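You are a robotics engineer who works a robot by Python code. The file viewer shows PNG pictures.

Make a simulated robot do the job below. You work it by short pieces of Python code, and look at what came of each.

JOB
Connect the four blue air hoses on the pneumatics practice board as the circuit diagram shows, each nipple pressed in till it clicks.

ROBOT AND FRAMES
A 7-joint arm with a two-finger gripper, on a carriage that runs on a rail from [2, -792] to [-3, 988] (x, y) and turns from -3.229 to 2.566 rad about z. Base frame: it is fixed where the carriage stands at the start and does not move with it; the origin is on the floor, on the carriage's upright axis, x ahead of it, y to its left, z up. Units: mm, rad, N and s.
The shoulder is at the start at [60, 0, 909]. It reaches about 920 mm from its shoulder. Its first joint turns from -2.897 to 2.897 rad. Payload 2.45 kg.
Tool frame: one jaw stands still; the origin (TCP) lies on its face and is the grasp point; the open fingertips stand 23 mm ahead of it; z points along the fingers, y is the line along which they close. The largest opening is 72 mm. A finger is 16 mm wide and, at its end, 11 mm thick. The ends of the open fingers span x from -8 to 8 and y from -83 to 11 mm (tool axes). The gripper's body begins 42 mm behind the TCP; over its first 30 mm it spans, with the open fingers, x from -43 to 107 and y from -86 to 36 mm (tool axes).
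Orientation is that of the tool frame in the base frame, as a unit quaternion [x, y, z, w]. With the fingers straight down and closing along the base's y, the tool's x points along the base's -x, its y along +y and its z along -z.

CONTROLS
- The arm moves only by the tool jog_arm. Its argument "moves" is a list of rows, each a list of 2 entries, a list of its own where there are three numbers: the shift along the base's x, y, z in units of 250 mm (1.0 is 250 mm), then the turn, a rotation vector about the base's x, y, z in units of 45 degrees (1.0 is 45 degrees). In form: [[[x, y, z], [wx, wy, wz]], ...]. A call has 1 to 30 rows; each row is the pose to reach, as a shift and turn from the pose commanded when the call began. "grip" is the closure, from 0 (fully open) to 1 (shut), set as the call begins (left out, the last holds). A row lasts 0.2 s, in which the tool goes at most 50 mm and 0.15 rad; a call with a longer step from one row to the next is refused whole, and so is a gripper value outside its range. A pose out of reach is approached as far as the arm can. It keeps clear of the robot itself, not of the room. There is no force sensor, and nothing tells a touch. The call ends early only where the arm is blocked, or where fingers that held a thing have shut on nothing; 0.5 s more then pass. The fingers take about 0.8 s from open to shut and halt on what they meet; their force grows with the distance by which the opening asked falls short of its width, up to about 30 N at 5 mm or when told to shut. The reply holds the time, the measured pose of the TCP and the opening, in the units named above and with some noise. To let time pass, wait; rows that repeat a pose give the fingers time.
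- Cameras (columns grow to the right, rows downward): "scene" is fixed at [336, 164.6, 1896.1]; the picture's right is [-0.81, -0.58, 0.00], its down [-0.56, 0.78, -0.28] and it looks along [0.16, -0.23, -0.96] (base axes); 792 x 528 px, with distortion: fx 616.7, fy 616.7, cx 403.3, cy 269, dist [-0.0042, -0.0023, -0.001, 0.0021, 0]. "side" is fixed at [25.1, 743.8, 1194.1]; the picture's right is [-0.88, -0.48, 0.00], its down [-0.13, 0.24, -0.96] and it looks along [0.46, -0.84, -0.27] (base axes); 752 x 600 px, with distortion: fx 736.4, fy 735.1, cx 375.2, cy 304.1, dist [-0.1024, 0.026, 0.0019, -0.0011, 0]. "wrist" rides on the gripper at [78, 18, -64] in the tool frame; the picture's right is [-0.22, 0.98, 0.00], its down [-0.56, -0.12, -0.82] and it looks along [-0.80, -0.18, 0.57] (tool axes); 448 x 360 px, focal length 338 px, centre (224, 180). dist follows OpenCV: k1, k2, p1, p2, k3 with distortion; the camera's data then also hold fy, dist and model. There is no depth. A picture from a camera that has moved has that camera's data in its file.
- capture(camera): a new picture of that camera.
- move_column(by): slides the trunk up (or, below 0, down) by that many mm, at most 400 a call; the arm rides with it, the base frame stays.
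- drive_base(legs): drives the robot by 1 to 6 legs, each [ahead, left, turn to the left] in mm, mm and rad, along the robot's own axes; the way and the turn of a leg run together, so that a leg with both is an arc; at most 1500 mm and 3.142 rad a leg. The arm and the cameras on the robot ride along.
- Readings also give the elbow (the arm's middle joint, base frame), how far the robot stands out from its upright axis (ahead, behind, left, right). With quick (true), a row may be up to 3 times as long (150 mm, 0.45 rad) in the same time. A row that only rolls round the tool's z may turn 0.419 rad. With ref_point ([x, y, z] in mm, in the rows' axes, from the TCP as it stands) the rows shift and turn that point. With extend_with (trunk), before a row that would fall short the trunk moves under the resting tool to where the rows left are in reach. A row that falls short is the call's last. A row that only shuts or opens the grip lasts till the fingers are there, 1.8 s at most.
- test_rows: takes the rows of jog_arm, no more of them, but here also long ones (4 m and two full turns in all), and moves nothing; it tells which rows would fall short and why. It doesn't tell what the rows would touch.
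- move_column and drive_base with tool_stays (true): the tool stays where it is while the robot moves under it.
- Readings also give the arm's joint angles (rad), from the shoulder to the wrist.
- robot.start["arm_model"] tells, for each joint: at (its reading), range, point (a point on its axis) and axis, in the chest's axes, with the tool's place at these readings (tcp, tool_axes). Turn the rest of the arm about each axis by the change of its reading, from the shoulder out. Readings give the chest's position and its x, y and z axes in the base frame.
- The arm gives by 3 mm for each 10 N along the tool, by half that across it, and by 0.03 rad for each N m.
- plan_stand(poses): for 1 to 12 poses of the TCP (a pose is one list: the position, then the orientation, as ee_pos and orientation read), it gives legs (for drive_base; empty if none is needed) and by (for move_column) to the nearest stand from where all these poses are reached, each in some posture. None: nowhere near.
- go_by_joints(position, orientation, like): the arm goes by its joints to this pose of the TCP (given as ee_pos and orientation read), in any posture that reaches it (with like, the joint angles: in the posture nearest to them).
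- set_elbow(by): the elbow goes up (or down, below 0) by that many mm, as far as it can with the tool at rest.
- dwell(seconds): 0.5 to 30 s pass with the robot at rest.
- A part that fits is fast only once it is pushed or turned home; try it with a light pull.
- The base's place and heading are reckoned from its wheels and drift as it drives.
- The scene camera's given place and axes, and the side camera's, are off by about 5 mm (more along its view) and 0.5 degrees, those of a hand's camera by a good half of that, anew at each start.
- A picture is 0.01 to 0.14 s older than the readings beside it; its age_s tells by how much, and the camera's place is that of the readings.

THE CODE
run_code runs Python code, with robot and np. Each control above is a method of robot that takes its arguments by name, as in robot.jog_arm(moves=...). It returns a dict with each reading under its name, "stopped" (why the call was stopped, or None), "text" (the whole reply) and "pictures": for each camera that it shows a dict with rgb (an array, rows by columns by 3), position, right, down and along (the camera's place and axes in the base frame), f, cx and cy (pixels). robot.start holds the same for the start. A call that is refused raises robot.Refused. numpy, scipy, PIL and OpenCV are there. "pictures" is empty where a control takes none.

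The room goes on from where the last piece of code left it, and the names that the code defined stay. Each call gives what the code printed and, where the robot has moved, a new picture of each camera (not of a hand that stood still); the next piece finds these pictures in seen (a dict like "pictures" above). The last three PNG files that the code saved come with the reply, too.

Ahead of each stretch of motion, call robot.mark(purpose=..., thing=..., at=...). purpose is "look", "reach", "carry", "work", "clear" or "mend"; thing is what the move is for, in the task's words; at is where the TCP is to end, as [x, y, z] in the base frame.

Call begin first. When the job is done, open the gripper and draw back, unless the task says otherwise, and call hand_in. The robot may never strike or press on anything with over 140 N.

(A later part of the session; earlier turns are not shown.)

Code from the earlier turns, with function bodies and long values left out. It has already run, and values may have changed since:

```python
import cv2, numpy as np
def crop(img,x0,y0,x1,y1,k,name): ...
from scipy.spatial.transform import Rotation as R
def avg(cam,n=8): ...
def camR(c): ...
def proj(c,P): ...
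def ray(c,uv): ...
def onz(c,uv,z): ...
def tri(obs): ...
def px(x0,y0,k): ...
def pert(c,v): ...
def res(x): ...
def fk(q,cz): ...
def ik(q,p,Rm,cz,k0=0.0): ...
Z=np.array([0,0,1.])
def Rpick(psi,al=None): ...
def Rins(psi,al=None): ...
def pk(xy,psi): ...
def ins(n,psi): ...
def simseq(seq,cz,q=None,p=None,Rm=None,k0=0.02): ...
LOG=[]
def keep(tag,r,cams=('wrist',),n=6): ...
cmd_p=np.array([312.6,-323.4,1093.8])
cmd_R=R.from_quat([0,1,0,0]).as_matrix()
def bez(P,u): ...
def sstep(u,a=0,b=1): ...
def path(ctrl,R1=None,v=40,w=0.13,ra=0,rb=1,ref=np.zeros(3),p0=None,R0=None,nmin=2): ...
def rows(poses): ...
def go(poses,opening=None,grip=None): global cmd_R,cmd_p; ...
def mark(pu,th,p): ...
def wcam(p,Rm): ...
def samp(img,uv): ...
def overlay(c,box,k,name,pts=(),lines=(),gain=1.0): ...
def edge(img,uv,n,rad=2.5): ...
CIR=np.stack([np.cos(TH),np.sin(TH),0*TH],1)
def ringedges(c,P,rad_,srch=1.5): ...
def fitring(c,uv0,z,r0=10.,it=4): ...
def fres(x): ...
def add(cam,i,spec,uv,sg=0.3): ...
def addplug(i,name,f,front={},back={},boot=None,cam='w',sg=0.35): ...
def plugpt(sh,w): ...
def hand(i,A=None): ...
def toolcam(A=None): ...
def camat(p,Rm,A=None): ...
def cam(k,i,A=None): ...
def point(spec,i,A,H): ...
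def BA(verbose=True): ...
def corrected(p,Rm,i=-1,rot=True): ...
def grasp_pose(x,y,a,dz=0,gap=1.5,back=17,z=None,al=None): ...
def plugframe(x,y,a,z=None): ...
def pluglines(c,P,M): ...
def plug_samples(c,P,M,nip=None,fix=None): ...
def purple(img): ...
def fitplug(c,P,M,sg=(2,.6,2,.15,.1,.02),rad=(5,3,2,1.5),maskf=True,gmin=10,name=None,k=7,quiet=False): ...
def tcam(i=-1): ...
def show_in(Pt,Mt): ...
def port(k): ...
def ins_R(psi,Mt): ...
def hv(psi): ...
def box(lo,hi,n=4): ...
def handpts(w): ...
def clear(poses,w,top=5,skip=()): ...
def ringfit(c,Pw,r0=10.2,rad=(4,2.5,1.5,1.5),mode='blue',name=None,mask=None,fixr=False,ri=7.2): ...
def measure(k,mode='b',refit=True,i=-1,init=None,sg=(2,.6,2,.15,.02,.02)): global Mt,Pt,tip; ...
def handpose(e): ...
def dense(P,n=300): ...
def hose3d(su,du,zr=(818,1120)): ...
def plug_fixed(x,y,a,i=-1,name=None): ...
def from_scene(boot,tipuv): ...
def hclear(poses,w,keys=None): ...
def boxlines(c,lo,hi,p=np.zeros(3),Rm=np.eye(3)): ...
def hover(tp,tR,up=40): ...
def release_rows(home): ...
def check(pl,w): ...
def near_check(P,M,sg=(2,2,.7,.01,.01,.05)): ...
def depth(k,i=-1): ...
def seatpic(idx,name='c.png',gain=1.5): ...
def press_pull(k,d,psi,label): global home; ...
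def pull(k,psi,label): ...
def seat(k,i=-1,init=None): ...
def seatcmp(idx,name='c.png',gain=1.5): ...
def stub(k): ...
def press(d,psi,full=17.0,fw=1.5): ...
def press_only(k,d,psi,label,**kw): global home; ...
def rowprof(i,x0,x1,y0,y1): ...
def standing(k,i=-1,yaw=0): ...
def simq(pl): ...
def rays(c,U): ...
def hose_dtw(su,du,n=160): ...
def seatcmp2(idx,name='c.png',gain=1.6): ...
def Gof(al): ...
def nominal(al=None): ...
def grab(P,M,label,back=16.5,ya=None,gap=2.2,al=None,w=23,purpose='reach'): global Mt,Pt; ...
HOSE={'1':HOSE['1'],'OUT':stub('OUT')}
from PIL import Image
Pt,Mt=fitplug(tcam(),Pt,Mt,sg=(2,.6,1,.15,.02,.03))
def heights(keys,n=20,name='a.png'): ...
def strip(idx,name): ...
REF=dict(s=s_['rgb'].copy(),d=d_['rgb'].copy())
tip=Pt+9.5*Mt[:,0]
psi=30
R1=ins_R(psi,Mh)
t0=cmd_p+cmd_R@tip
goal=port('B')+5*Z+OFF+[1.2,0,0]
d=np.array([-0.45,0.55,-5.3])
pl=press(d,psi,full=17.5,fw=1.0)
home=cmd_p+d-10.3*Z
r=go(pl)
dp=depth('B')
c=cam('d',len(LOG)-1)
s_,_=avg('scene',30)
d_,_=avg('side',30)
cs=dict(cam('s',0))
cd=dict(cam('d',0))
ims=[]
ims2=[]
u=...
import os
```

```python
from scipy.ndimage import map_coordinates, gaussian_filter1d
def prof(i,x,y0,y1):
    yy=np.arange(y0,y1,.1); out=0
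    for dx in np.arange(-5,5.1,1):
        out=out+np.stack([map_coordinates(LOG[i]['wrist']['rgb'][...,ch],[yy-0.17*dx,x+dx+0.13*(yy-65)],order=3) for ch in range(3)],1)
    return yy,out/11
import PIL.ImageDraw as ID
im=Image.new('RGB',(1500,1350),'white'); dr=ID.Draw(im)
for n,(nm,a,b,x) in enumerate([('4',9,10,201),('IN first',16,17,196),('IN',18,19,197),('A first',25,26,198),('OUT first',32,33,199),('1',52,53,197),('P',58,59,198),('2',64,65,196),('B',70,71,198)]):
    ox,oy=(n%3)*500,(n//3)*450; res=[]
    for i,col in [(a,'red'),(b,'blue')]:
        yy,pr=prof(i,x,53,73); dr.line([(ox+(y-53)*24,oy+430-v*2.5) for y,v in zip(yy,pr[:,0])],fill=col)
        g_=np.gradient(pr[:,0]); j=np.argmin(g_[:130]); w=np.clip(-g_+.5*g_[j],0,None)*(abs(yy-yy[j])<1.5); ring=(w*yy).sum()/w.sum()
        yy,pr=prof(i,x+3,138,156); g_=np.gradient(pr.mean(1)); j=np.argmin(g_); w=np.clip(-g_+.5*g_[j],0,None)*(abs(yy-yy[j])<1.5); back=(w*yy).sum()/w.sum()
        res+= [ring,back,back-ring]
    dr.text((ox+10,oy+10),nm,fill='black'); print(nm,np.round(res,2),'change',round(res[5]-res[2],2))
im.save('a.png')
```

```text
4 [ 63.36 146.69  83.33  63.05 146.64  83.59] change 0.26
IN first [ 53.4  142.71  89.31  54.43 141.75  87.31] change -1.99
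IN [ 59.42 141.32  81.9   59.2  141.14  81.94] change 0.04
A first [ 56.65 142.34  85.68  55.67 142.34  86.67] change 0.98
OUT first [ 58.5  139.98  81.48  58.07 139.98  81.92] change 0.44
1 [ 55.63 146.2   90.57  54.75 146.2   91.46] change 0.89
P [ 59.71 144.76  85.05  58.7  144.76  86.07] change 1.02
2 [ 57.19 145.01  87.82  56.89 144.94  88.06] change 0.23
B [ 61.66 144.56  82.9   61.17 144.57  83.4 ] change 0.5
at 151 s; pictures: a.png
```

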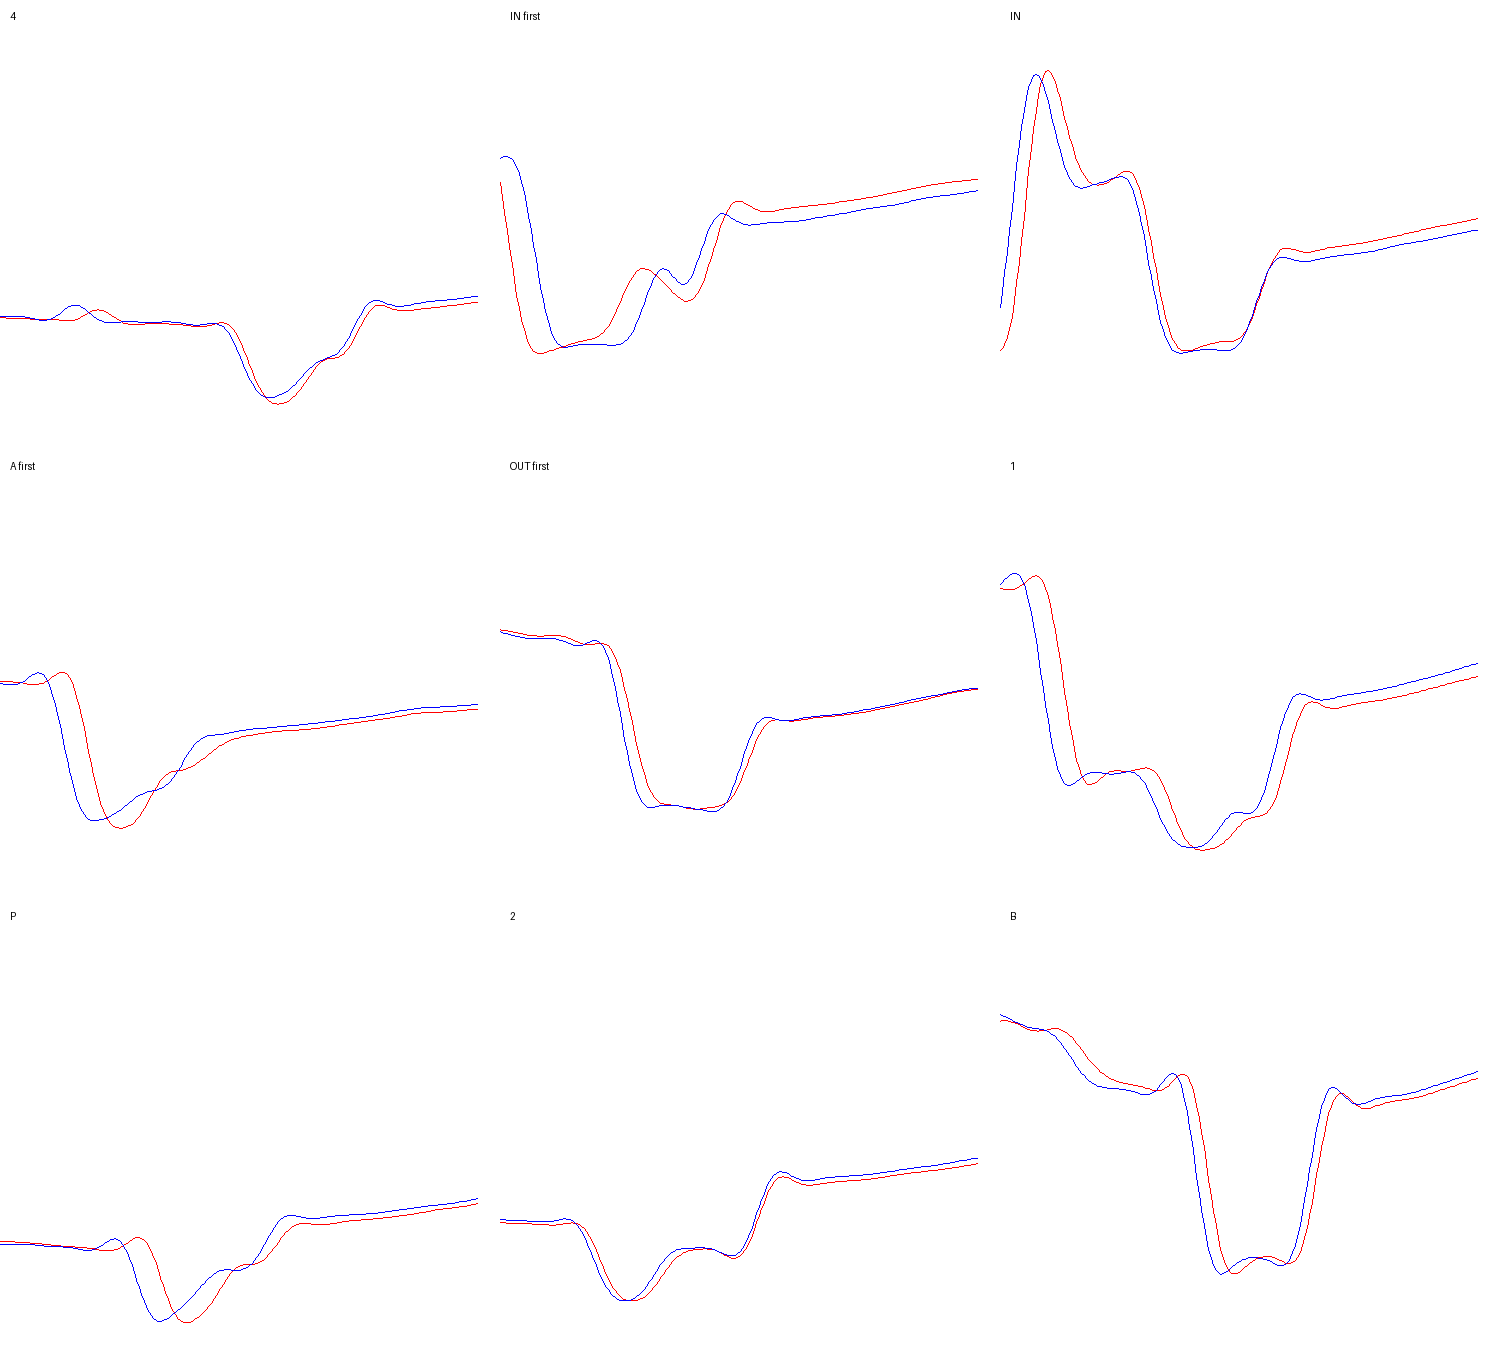

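```python
g=px(50,170,4)
su=[(324,257),(324,246),(329,230),(338,219),(350,213),(362,209),(376,205),(385,196),(389,183),(392,165),(395,147),(399,130),(406,117),(415,111),(424,114),(428,122)]
du=[g(*p) for p in [(808,573),(805,510),(820,470),(855,457),(900,468),(950,505),(1000,542),(1050,562),(1095,550),(1120,510),(1125,450),(1122,380),(1130,300),(1150,258),(1180,243),(1215,258),(1245,295),(1258,340),(1260,382)]]
HOSE['2B']=hose_dtw(su,du)
R2=LOG[65]['cR']; home2=LOG[65]['cp']-2.7*Z+0.8*hv(-30); print(home2)
y2,z2=R2[:,1],R2[:,2]
pre2=home2+0.7*Z+3.7*y2-26*z2
rl=release_rows(home); p0=rl[-1][0]
pl=path([p0-90*cmd_R[:,2]+[-25,10,0],pre2-80*z2+[-25,-20,0],pre2],R2,p0=p0,ra=.15,rb=.85,v=40)
check(rl+pl,24); print(simq(rl+pl)[::4].round(2)); print([p_.round().tolist() for p_,_ in pl])
```

```text
len 517.0 [[615, -2, 914], [624, -25, 942], [629, -66, 933], [621, -100, 907], [608, -133, 884], [608, -175, 880], [627, -213, 875], [629, -221, 903], [617, -206, 942], [622, -222, 970], [631, -263, 977], [618, -295, 958], [614, -307, 918]]
[607.31566622  13.13572489 905.55991959]
16 every row is in reach
clearance [(('fix', 'cyl'), (6.9, 1)), (('mov', 'cyl'), (6.9, 0)), (('mov', 'rod'), (18.4, 0)), (('mov', 'valve'), (27.4, 15)), (('fix', 'valve'), (27.8, 15))]
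hose 1 [(198, 'fix'), (197, 'fix'), (199, 'fix'), (206, 'fix'), (213, 'fix'), (212, 'fix'), (198, 'fix'), (185, 'fix'), (174, 'fix'), (166, 'fix'), (150, 'fix'), (126, 'fix'), (104, 'fix'), (84, 'fix'), (68, 'fix'), (57, 'fix')]
hose P1 [(343, 'fix'), (342, 'fix'), (342, 'fix'), (346, 'fix'), (347, 'fix'), (330, 'fix'), (299, 'fix'), (268, 'fix'), (237, 'fix'), (205, 'fix'), (173, 'body'), (139, 'body'), (104, 'body'), (69, 'body'), (42, 'body'), (29, 'body')]
hose OA [(57, 'motor'), (57, 'motor'), (60, 'motor'), (69, 'motor'), (81, 'fix'), (77, 'mov'), (72, 'fix'), (60, 'fix'), (51, 'fix'), (49, 'mov'), (52, 'mov'), (68, 'mov'), (94, 'mov'), (122, 'mov'), (141, 'mov'), (136, 'body')]
hose 2B [(11, 'mov'), (10, 'mov'), (9, 'mov'), (9, 'mov'), (13, 'mov'), (23, 'mov'), (46, 'mov'), (55, 'fix'), (53, 'mov'), (60, 'mov'), (76, 'fix'), (65, 'fix'), (49, 'fix'), (29, 'fix'), (20, 'fix'), (13, 'mov')]
[[ 0.8   0.54  0.18  1.24  0.22  1.35 -1.75]
 [ 0.84  0.49  0.18  1.26  0.2   1.42 -1.78]
 [ 0.61  0.11  0.12  1.68  0.25  0.95 -1.11]
 [ 0.22  0.06  0.25  1.78 -0.63  0.81  0.44]]
[[571.0, -305.0, 935.0], [552.0, -285.0, 953.0], [541.0, -249.0, 964.0], [536.0, -214.0, 970.0], [535.0, -179.0, 973.0], [535.0, -144.0, 974.0], [538.0, -109.0, 973.0], [542.0, -74.0, 970.0], [550.0, -37.0, 964.0], [564.0, -2.0, 953.0], [582.0, 21.0, 938.0], [595.0, 24.0, 926.0]]
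at 151 s; pictures: scene, wrist, side
```

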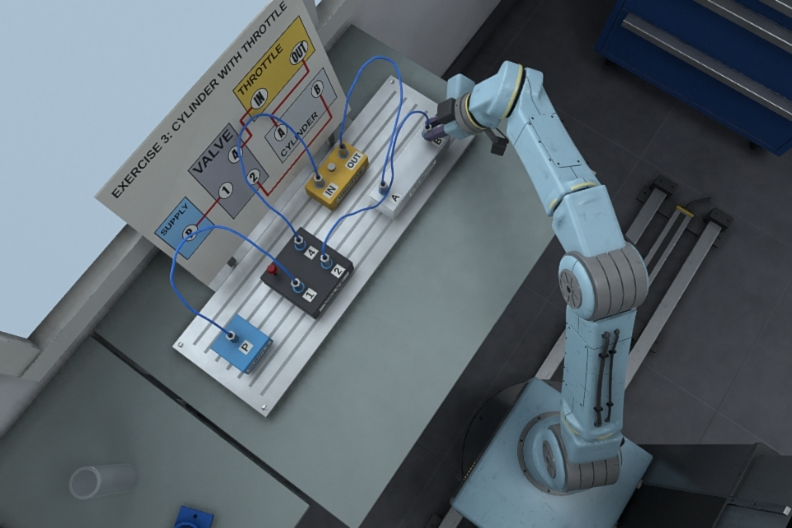

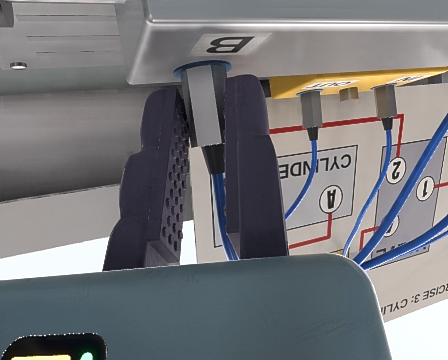

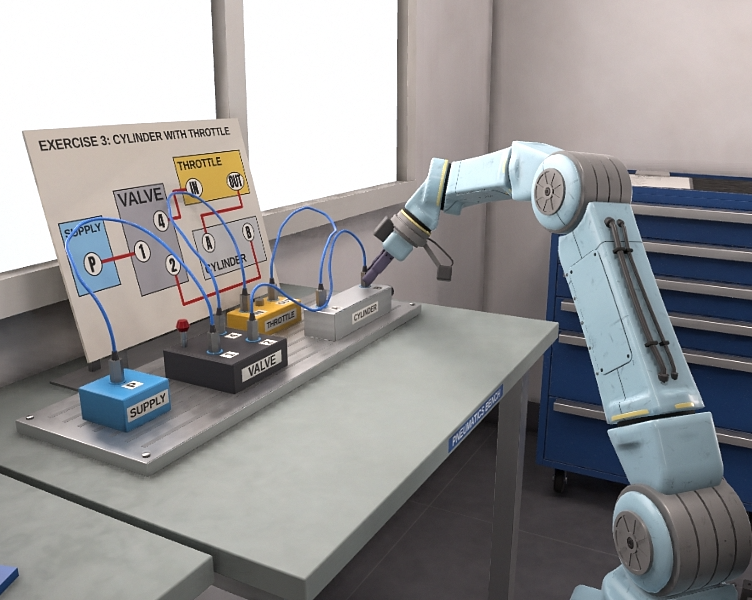

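```python
pl=path([p0-100*cmd_R[:,2]+[-25,-8,0],pre2-85*z2+[-25,0,0],pre2],R2,p0=p0,ra=.15,rb=.85,v=38)
assert clear(rl+pl,24)>5; hclear(pl,24,['2B','OA','P1'])
mark('clear','let go of the nipple in cylinder port B',pl[1][0]); go(rl+pl[:2],opening=23.5)
mark('mend','nipple in valve port 2, which stopped short of flush',pre2); r=go(pl[2:]); keep('pre2b',r,('wrist','scene','side'))
i=len(LOG)-1; hp,hR=hand(i)
Pn,Mn=nominal(); Ms=Rins(-30)@Mn; Ps=port('2')+0.2*Z+0.3*hv(-30)
Pq,Mq=fitplug(cam('w',i),Ps,Ms,sg=(1.5,1.5,1,.08,.04,.04),name='a.png'); print('front-port',(Pq-port('2')).round(2),'axis',Mq[:,0].round(3))
show_in(hR.T@(Pq-hp),hR.T@Mq)
```

```text
clearance [(('fix', 'cyl'), (6.9, 1)), (('mov', 'cyl'), (6.9, 0)), (('mov', 'rod'), (18.4, 0)), (('mov', 'valve'), (27.4, 16)), (('fix', 'valve'), (27.8, 16))]
hose 2B [(14, 'mov'), (26, 'mov'), (40, 'mov'), (61, 'fix'), (56, 'mov'), (58, 'mov'), (72, 'mov'), (75, 'fix'), (64, 'fix'), (44, 'fix'), (31, 'fix'), (22, 'fix'), (13, 'mov')]
hose OA [(82, 'fix'), (80, 'mov'), (78, 'mov'), (69, 'fix'), (58, 'fix'), (53, 'fix'), (54, 'mov'), (62, 'mov'), (82, 'mov'), (107, 'mov'), (131, 'mov'), (144, 'body'), (136, 'body')]
hose P1 [(350, 'fix'), (341, 'fix'), (315, 'fix'), (284, 'fix'), (253, 'fix'), (222, 'fix'), (190, 'fix'), (157, 'body'), (125, 'body'), (93, 'body'), (63, 'body'), (40, 'body'), (29, 'body')]
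pre2b 72 stop None t 155.6 p [596.2  23.4 923.4] p-cmd [ 1.45 -1.   -2.98] rot [-0.0052  0.0021 -0.0008] w 23.4 q [ 0.059  0.227  0.295  1.693 -0.977  0.949  0.887] chest [  0.3  -0.1 747.9]
   cam in tool [ 76.93  17.44 -64.93] [-0.8003 -0.18    0.572 ]
fit [-0.406 -0.654  3.979 -0.077 -0.189 -0.065] sd [0.348 0.153 0.565 0.008 0.037 0.013] n 67 med 0.35 {'L180': 0.73, 'F60': -0.16, 'L0': -0.01, 'B120': 0.44, 'F120': -0.01, 'L60': -0.52, 'B60': -0.02, 'L120': 0.09}
front-port [-5.17  4.86  0.94] axis [-0.136  0.144 -0.98 ]
centre [  0.95 -11.22  38.65] tip [21.55 -9.86 55.65] alpha 39.52 side 2.93
at 156 s; pictures: scene, wrist, side, a.png
```

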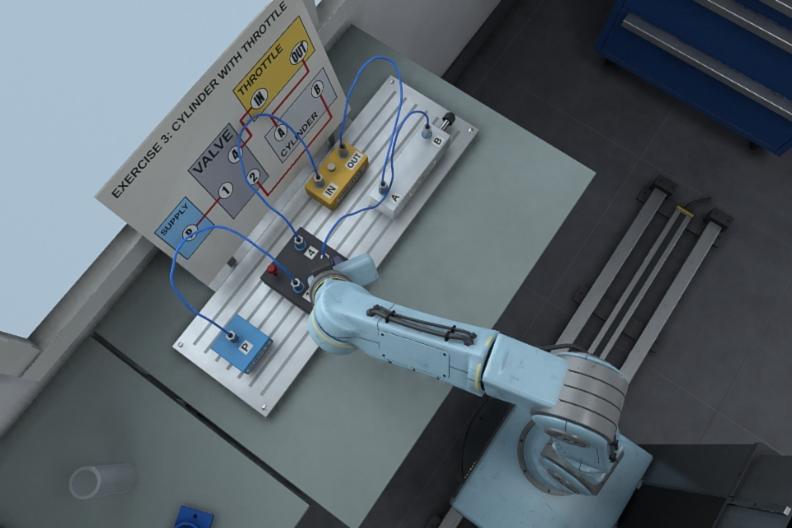

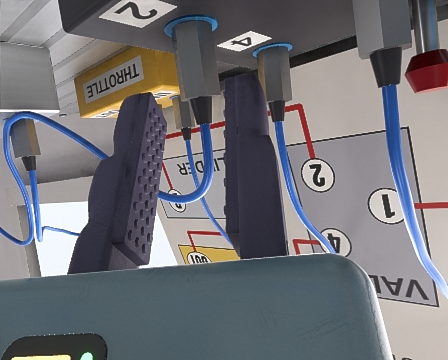

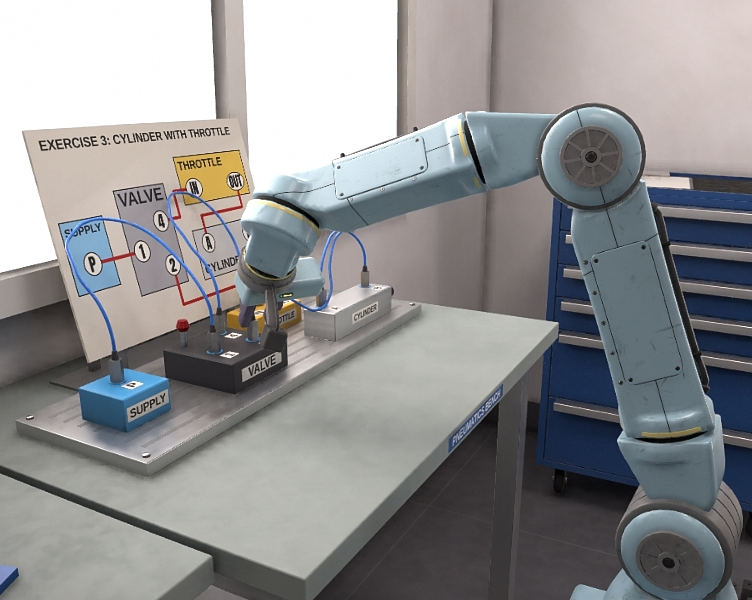

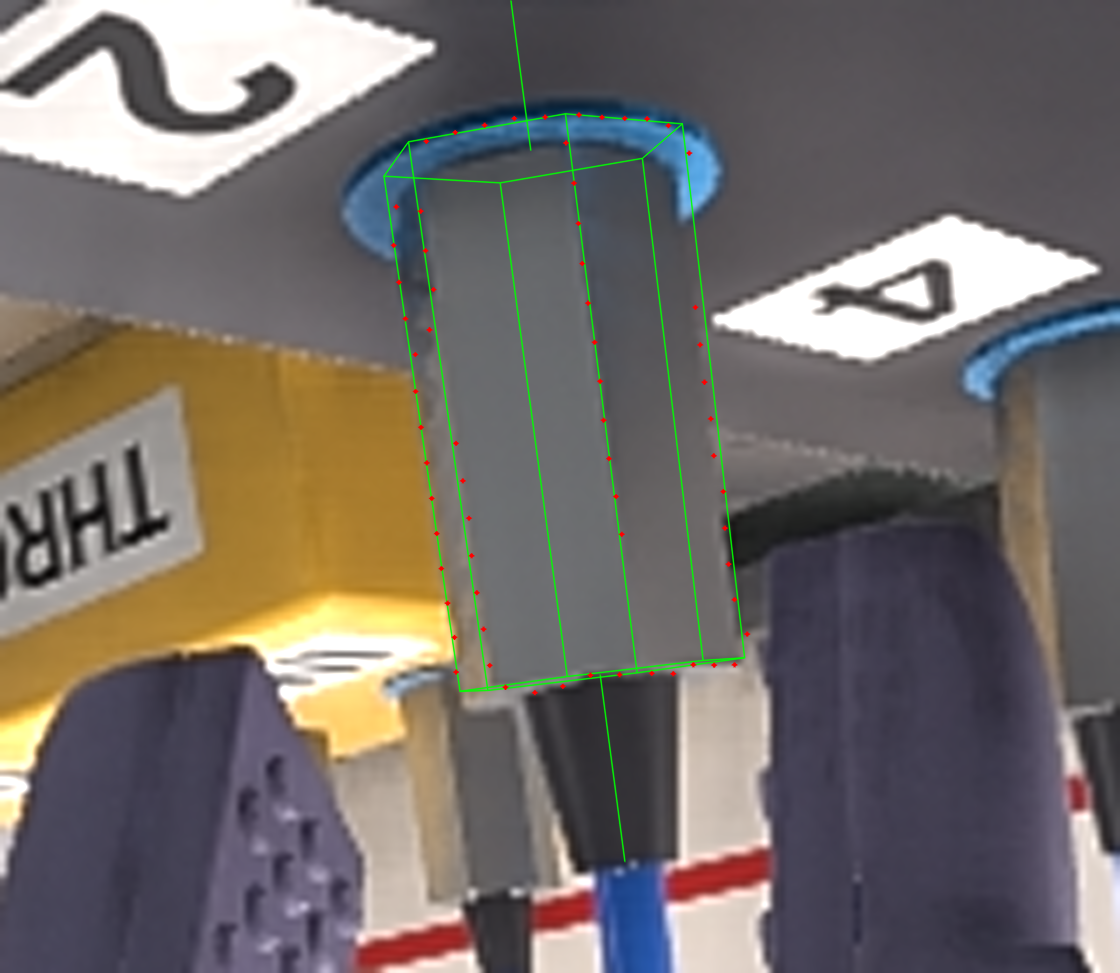

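```python
def ringonly(i,k,Ps,Ms,name=None):
    c=cam('w',i); hull=cv2.convexHull(proj(c,Ps+np.concatenate([CIR[:,[2,0,1]]*8.3+[a,0,0] for a in(-26,-1.5)])@Ms.T).astype(np.float32))
    mask=lambda uv:np.array([cv2.pointPolygonTest(hull,(float(a),float(b)),False)>=0 for a,b in uv])
    uv,Q=ringfit(c,port(k),mode='b',mask=mask,fixr=True,name=name); return Q
Q=ringonly(72,'2',Ps,Ms,'a.png'); print('ring-port',(Q-port('2')).round(2))
cen=Q+17.2*Z+0.9*hv(-30); print('centre in tool',(hR.T@(cen-hp)).round(2))
want=np.array([-4,-7.5-1.8,18.3]); dl=cen-(hp+hR@want); tgt=cmd_p+dl; print('move',dl.round(2),'tgt',tgt.round(2),'home2',home2.round(2),'act tgt',(hp+dl).round(2))
assert np.linalg.norm(tgt-(home2+1.8*y2))<4.5
tgt=0.5*tgt+0.5*(hp+dl+[0.8,0.3,0.8])
mark('mend','grip the nipple in valve port 2 again',tgt)
r=go(path([tgt-12*z2+1.5*y2,tgt],R2,v=14)); keep('g2b',r,('wrist',))
i=len(LOG)-1; hp,hR=hand(i); Q=ringonly(i,'2',Ps,Ms,'a.png'); print('ring-port',(Q-port('2')).round(2)); cen=Q+17.2*Z+0.9*hv(-30); print('centre in tool',(hR.T@(cen-hp)).round(2))
seatcmp2([65,71,i])
```

```text
ring [-0.09  0.51 -0.   -0.24] dist 140.1 n 53 rms 0.15 uv [191.12  28.16]
ring-port [ 0.07 -0.19  0.47]
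centre in tool [ -2.76 -11.99  41.61]
move [ 10.7   -9.2  -18.79] tgt [605.45  15.2  907.59] home2 [607.32  13.14 905.56] act tgt [607.22  13.95 905.54]
g2b 73 stop None t 156.9 p [605.7  14.  904.1] p-cmd [-1.03 -0.73 -2.87] rot [-0.0052  0.0021 -0.0008] w 23.4 q [ 0.068  0.258  0.281  1.71  -0.988  0.892  0.925] chest [  0.3  -0.1 747.9]
   cam in tool [ 78.12  17.   -64.36] [-0.7994 -0.1783  0.5737]
ring [-0.56 -0.03 -0.   -0.52] dist 121.5 n 55 rms 0.45 uv [198.11  70.41]
ring-port [-0.38 -0.41 -0.03]
centre in tool [-4.91 -8.88 18.42]
at 157 s; pictures: scene, wrist, side, a.png, c.png
```

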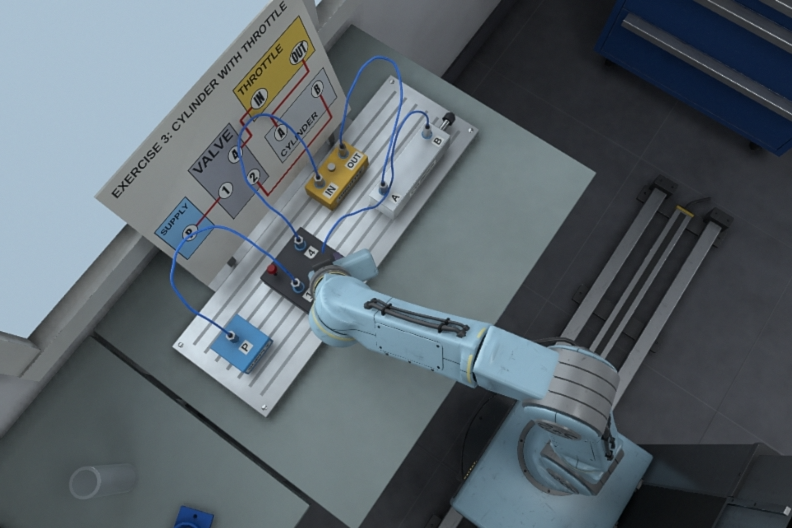

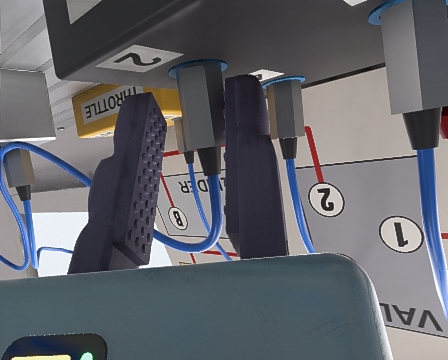

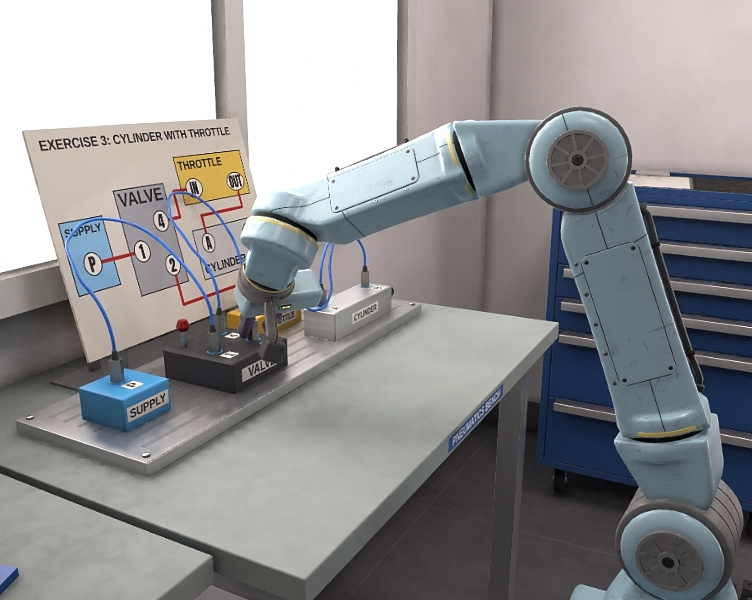

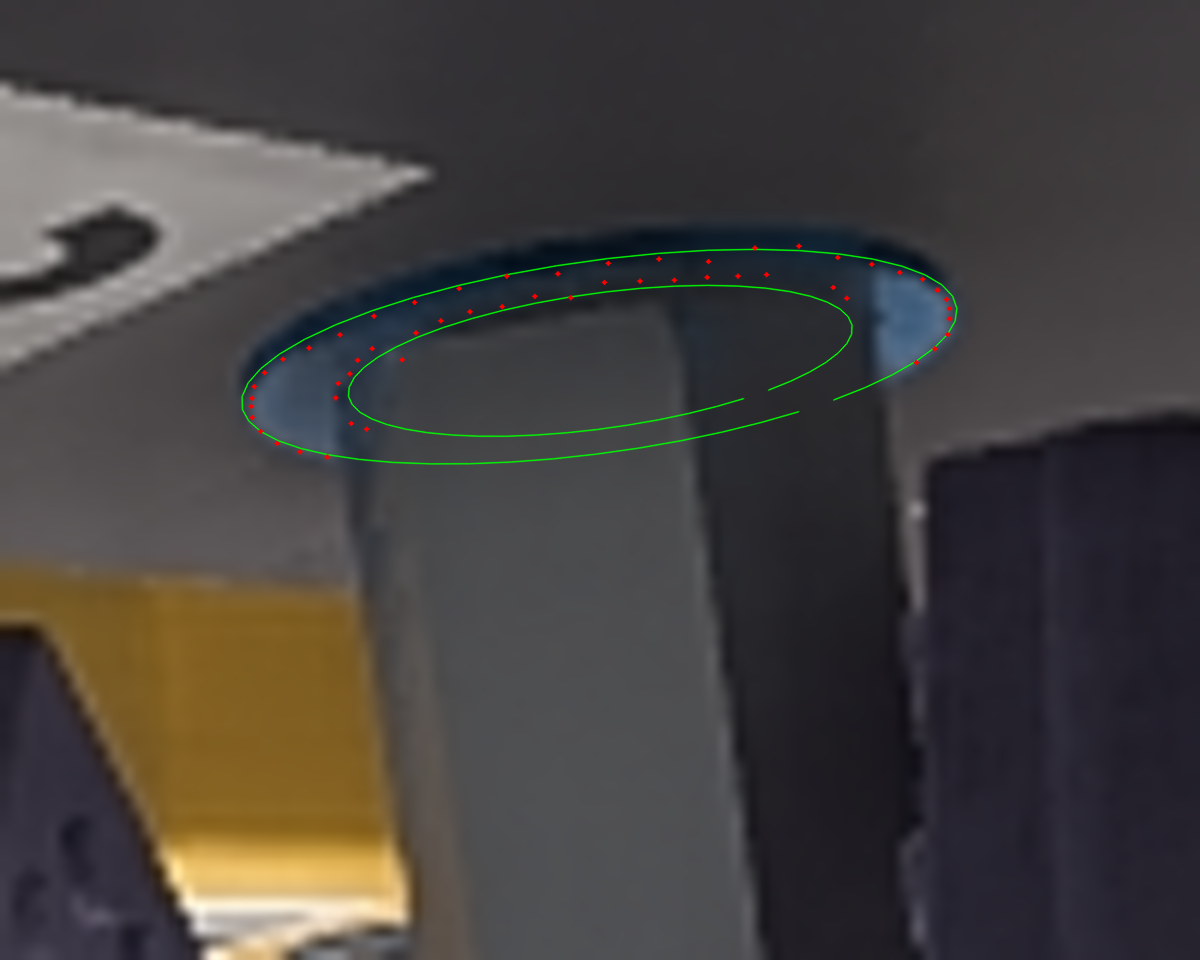

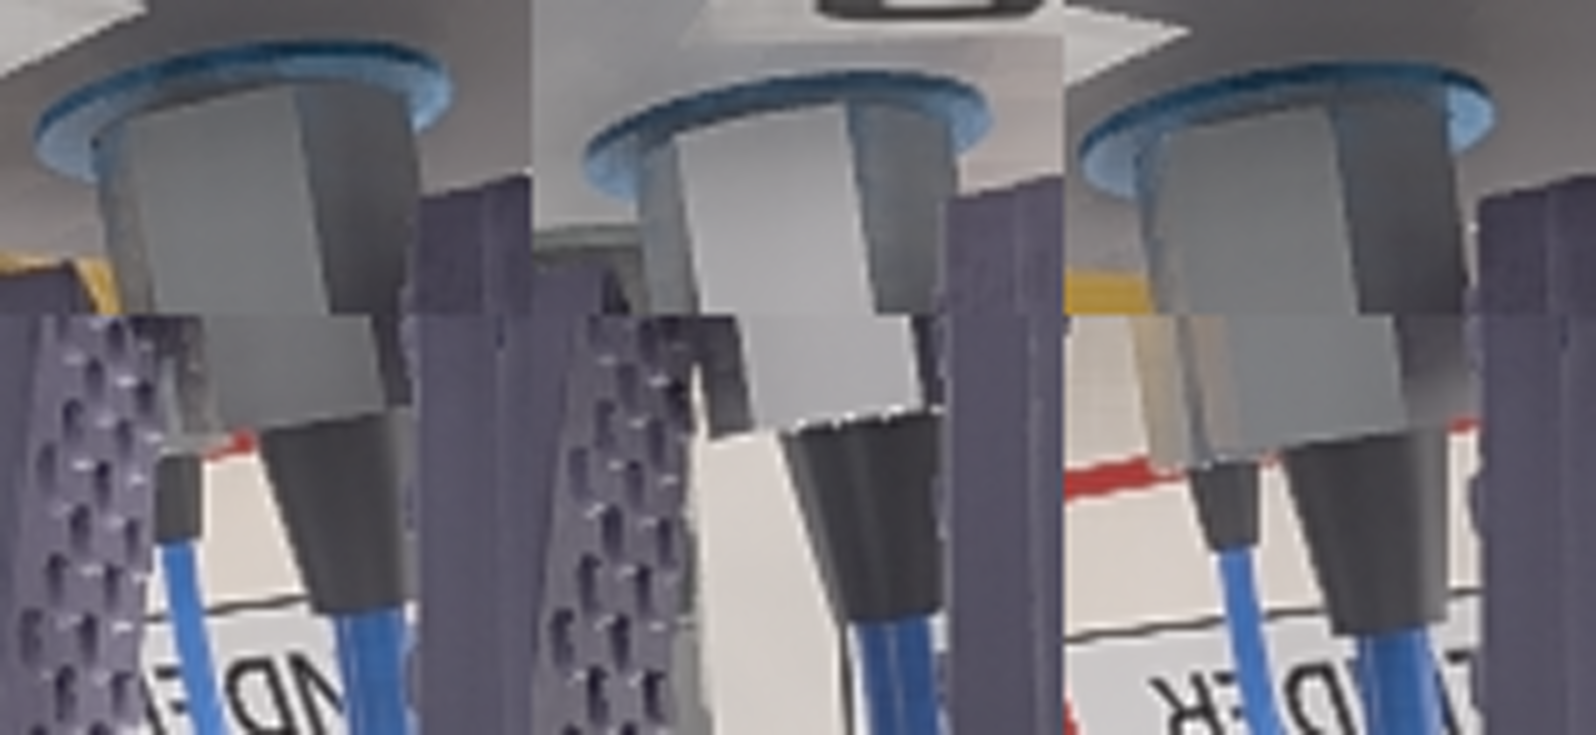

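```python
psi=-30; h=hv(psi)
pc=cmd_p-1.5*y2-0.5*Z
r=go([(cmd_p-1.0*y2,cmd_R),(pc,cmd_R)],grip=1.0); keep('c2b',r,('wrist',))
assert 13<r['grip_width']<16
piv=port('2')-4*Z
def st(fr,dz,fw):
    Rr=R.from_rotvec(0.042*fr*np.cross(h,Z)).as_matrix(); return (piv+Rr@(pc-piv)-dz*Z+fw*h,Rr@R2)
pl=[st(.6,2.5,0),st(1,5.5,0.2),st(1,8.8,0.5)]
mark('work','press the nipple in valve port 2 fully home',pl[-1][0])
r=go(pl); keep('press',r,('wrist',))
n=len(LOG); seatcmp2([65,n-2,n-1]); strip([65,73,n-2,n-1],'a.png')
for i in [73,n-2,n-1]: print(hand(i)[0].round(2),(LOG[i]['cp']-hand(i)[0]).round(2))
```

```text
c2b 74 stop None t 157.4 p [605.5  14.3 905.8] p-cmd [-0.48  0.87 -0.65] rot [-0.0052  0.0021 -0.0008] w 14.9 q [ 0.068  0.257  0.279  1.709 -0.986  0.892  0.922] chest [  0.4  -0.1 747.9]
   cam in tool [ 77.11  15.97 -63.02] [-0.7997 -0.1801  0.5728]
press 75 stop None t 158.2 p [604.   14.2 903.4] p-cmd [-1.18  0.31  6.39] rot [-0.0091 -0.0145  0.0033] w 14.3 q [ 0.044  0.243  0.258  1.756 -1.061  0.831  1.028] chest [ -1.4   0.9 749.6]
   cam in tool [ 76.87  15.76 -63.92] [-0.7997 -0.1771  0.5739]
[605.87  13.74 904.57] [0.86 0.99 2.4 ]
[606.02  13.08 905.85] [-0.03  0.34  0.6 ]
[604.47  13.33 903.76] [ 0.72  0.56 -6.75]
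at 158 s; pictures: scene, wrist, side, c.png, a.png
```

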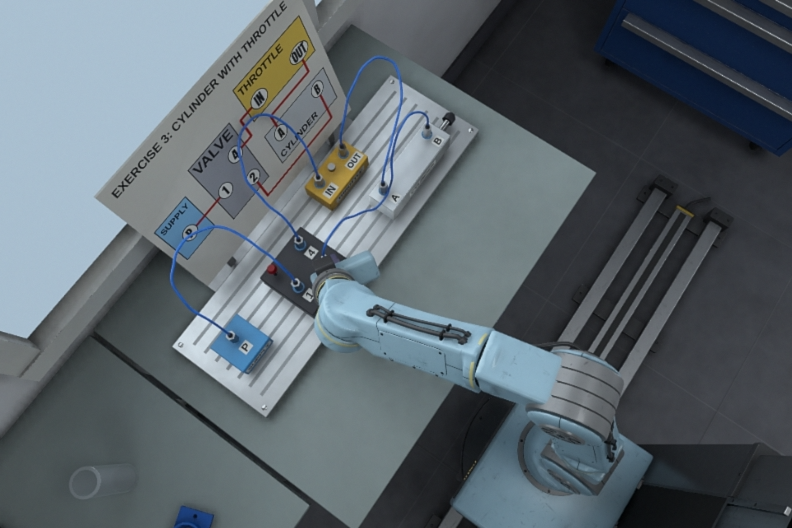

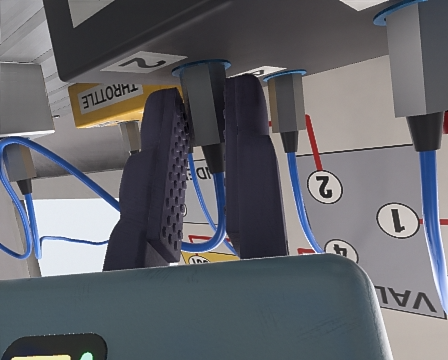

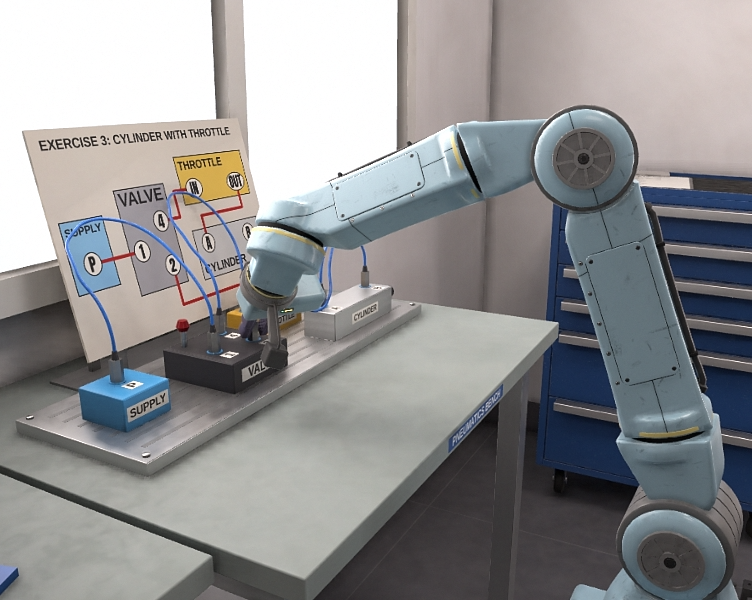

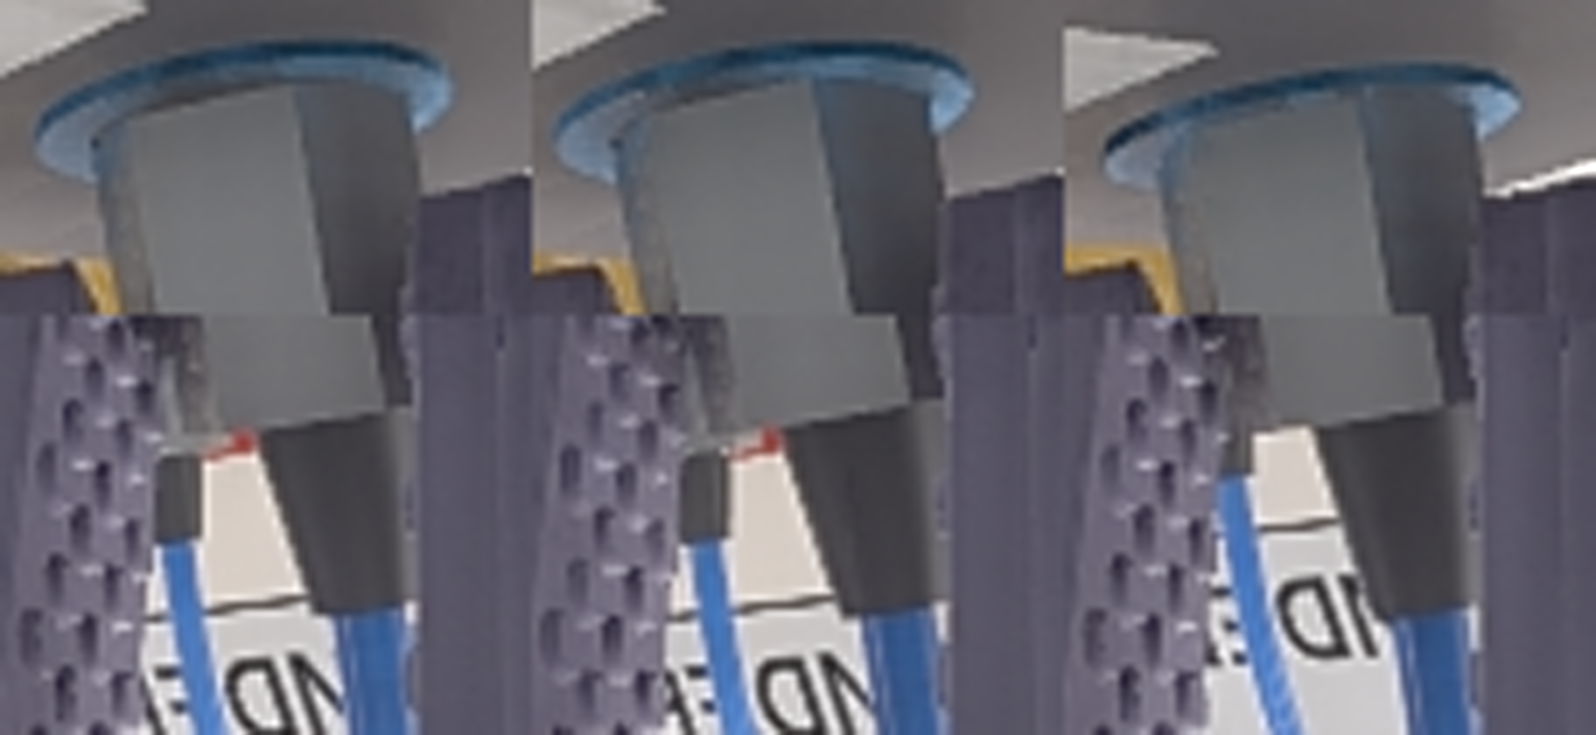

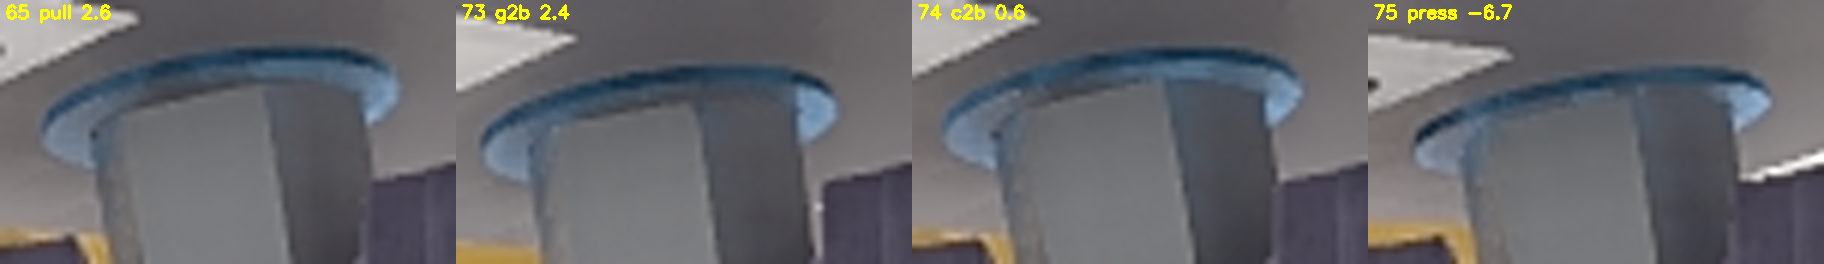

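```python
home=cmd_p+7.9*Z+0.3*h
pull('2',psi,'valve port 2'); n=len(LOG); seatcmp2([71,n-2,n-1])
crop(LOG[-1]['scene']['rgb']*1.3,260,170,420,330,6,'a.png')
```

```text
pull 76 stop None t 158.8 p [604.5  14.  903.7] p-cmd [-0.25 -0.14 -3.91] rot [-0.0027 -0.0004  0.0024] w 14.3 q [ 0.049  0.243  0.262  1.744 -1.037  0.848  0.997] chest [  0.    1.5 748.1]
   cam in tool [ 76.44  16.48 -64.32] [-0.7984 -0.1798  0.5745]
port-tip [-0.73  0.06  8.8 ]
at 159 s; pictures: scene, wrist, side, c.png, a.png
```

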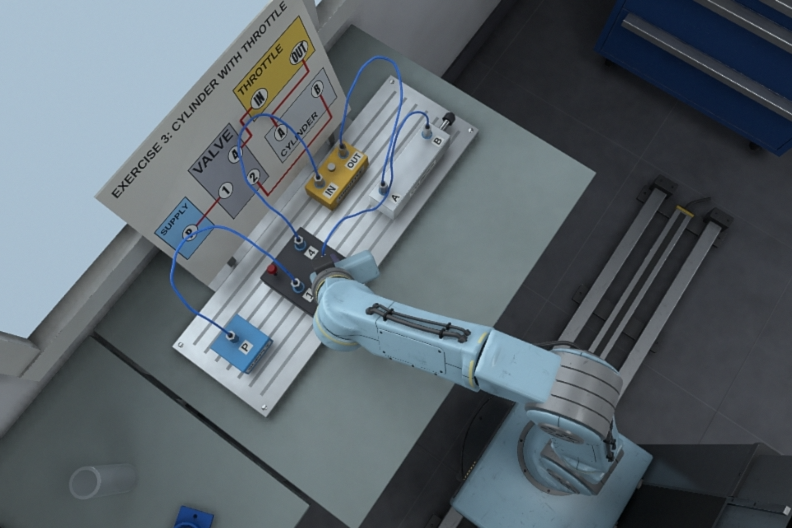

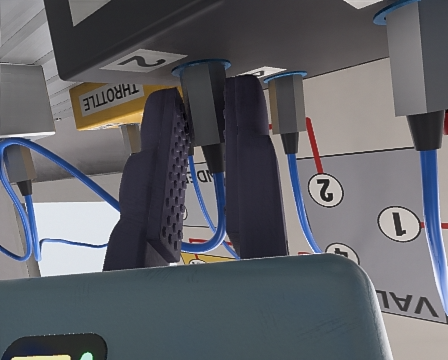

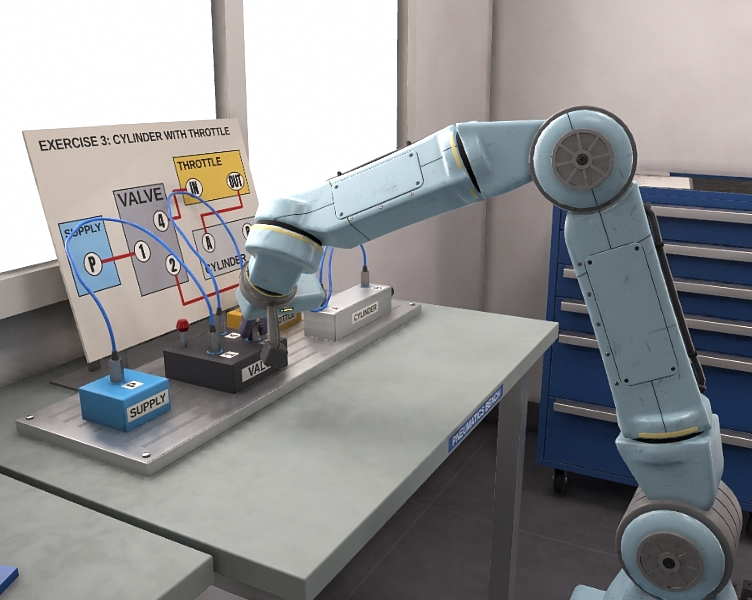

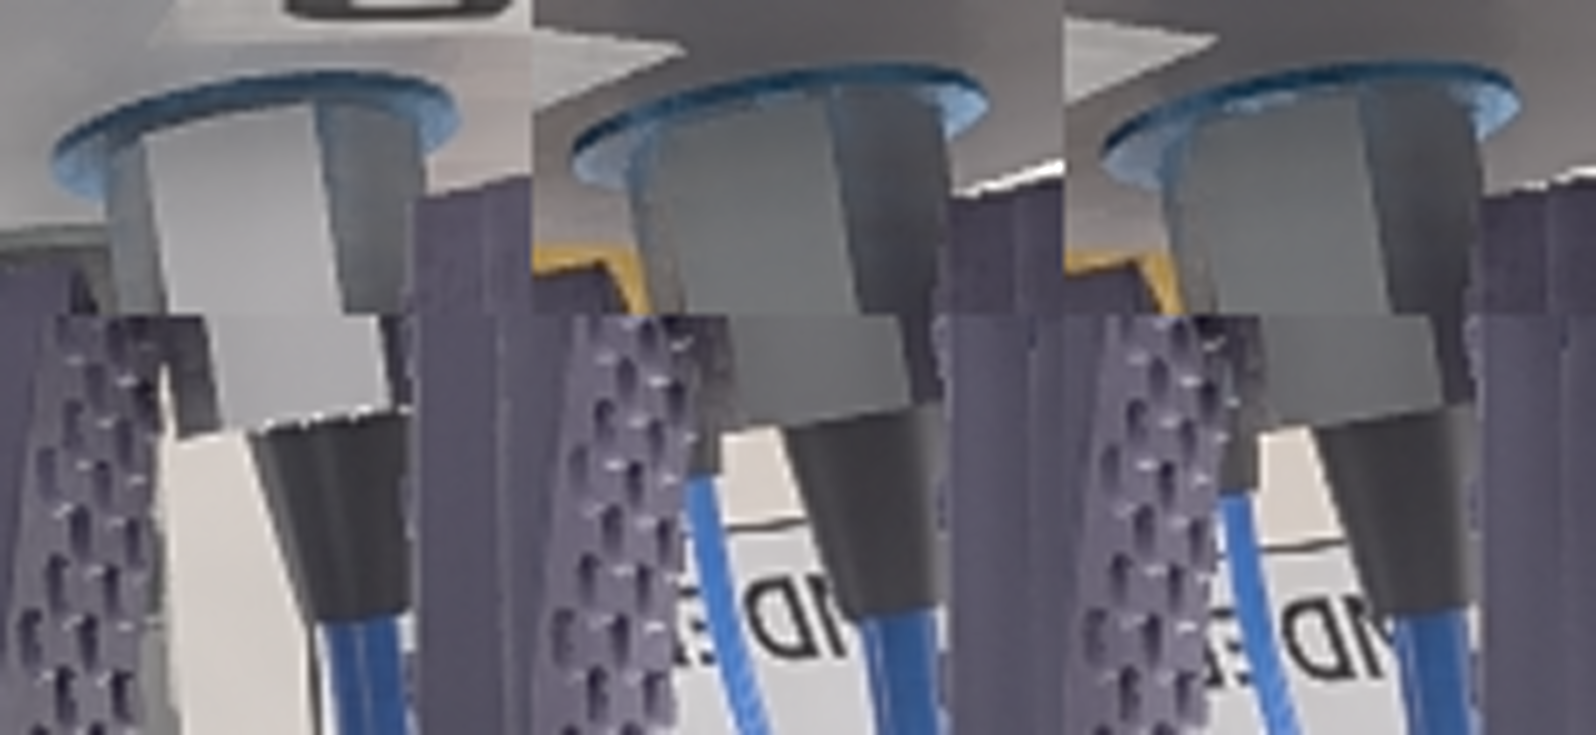

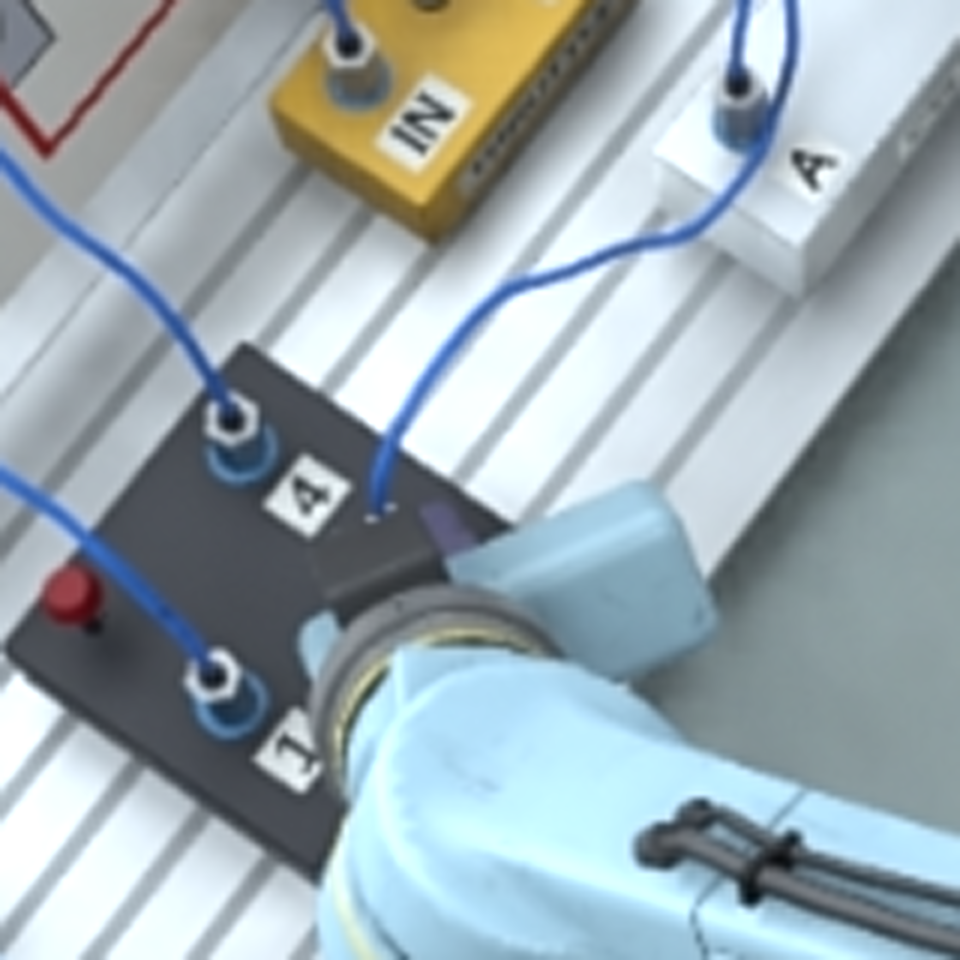

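```python
rl=release_rows(home); p0=rl[-1][0]; end=np.array([480,55,1050.])
pl=path([p0-70*cmd_R[:,2],end],p0=p0,v=38)
check(rl+pl[:3],24); clear(pl[3:],72); hclear(pl[3:],72)
mark('clear','let go of the nipple in valve port 2 and draw back from the board',end)
go(rl+pl[:3],opening=23.5); r=go(pl[3:],grip=0.0); keep('end',r,('wrist','scene','side'),n=10)
heights(['P','1','2','4','IN','OUT','A','B'],n=20,name='c.png'); os.remove('t.png')
crop(LOG[-1]['side']['rgb'],50,170,430,440,4,'b.png')
Image.fromarray(np.clip(np.hstack([LOG[0]['scene']['rgb'],LOG[-1]['scene']['rgb']])*1.3,0,255).astype(np.uint8)).save('a.png')
```

```text
7 every row is in reach
clearance [(('mov', 'valve'), (7.1, 1)), (('fix', 'valve'), (7.4, 0)), (('cam', 'valve'), (38.3, 1)), (('body', 'valve'), (46.7, 1)), (('mov', 'board'), (47.3, 1))]
hose 1 [(43, 'fix'), (42, 'fix'), (45, 'fix'), (54, 'fix'), (63, 'fix'), (83, 'fix'), (109, 'fix')]
hose P1 [(26, 'body'), (25, 'body'), (25, 'body'), (29, 'body'), (34, 'fix'), (40, 'fix'), (55, 'fix')]
hose OA [(122, 'body'), (122, 'body'), (126, 'body'), (135, 'body'), (144, 'body'), (155, 'mov'), (168, 'mov')]
hose 2B [(11, 'fix'), (12, 'fix'), (13, 'fix'), (13, 'fix'), (18, 'mov'), (38, 'mov'), (65, 'fix')]
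clearance [(('fix', 'valve'), (103.3, 0)), (('mov', 'valve'), (121.3, 0)), (('fix', 'lever'), (132.8, 0)), (('fix', 'board'), (139.0, 0)), (('mov', 'board'), (144.5, 0))]
hose 1 [(136, 'fix'), (165, 'fix'), (189, 'fix'), (203, 'fix')]
hose P1 [(73, 'fix'), (94, 'fix'), (115, 'fix'), (127, 'fix')]
hose OA [(160, 'mov'), (183, 'mov'), (205, 'mov'), (216, 'mov')]
hose 2B [(93, 'fix'), (123, 'fix'), (149, 'fix'), (163, 'fix')]
end 77 stop None t 161.9 p [ 475.9   55.4 1048.7] p-cmd [-4.1  0.4 -1.3] rot [ 0.0022 -0.0037  0.0047] w 72.1 q [-0.005 -0.084  0.314  1.684 -0.916  1.26   0.658] chest [ -0.2   1.6 748.5]
   cam in tool [ 77.46  18.09 -63.65] [-0.7999 -0.1799  0.5726]
P boot top above ring [35.7, 35.7] off 0.75
1 boot top above ring [35.1, 35.6] off -1.0
2 boot top above ring [34.9, 35.4] off -0.25
4 boot top above ring [35.3, 35.4] off 1.0
IN boot top above ring [34.6, 34.6] off 0.5
OUT boot top above ring [34.9, 35.9] off -0.5
A boot top above ring [34.9, 35.6] off -0.5
B boot top above ring [34.7, 35.3] off -0.5
at 162 s; pictures: scene, wrist, side, c.png, b.png, a.png
```

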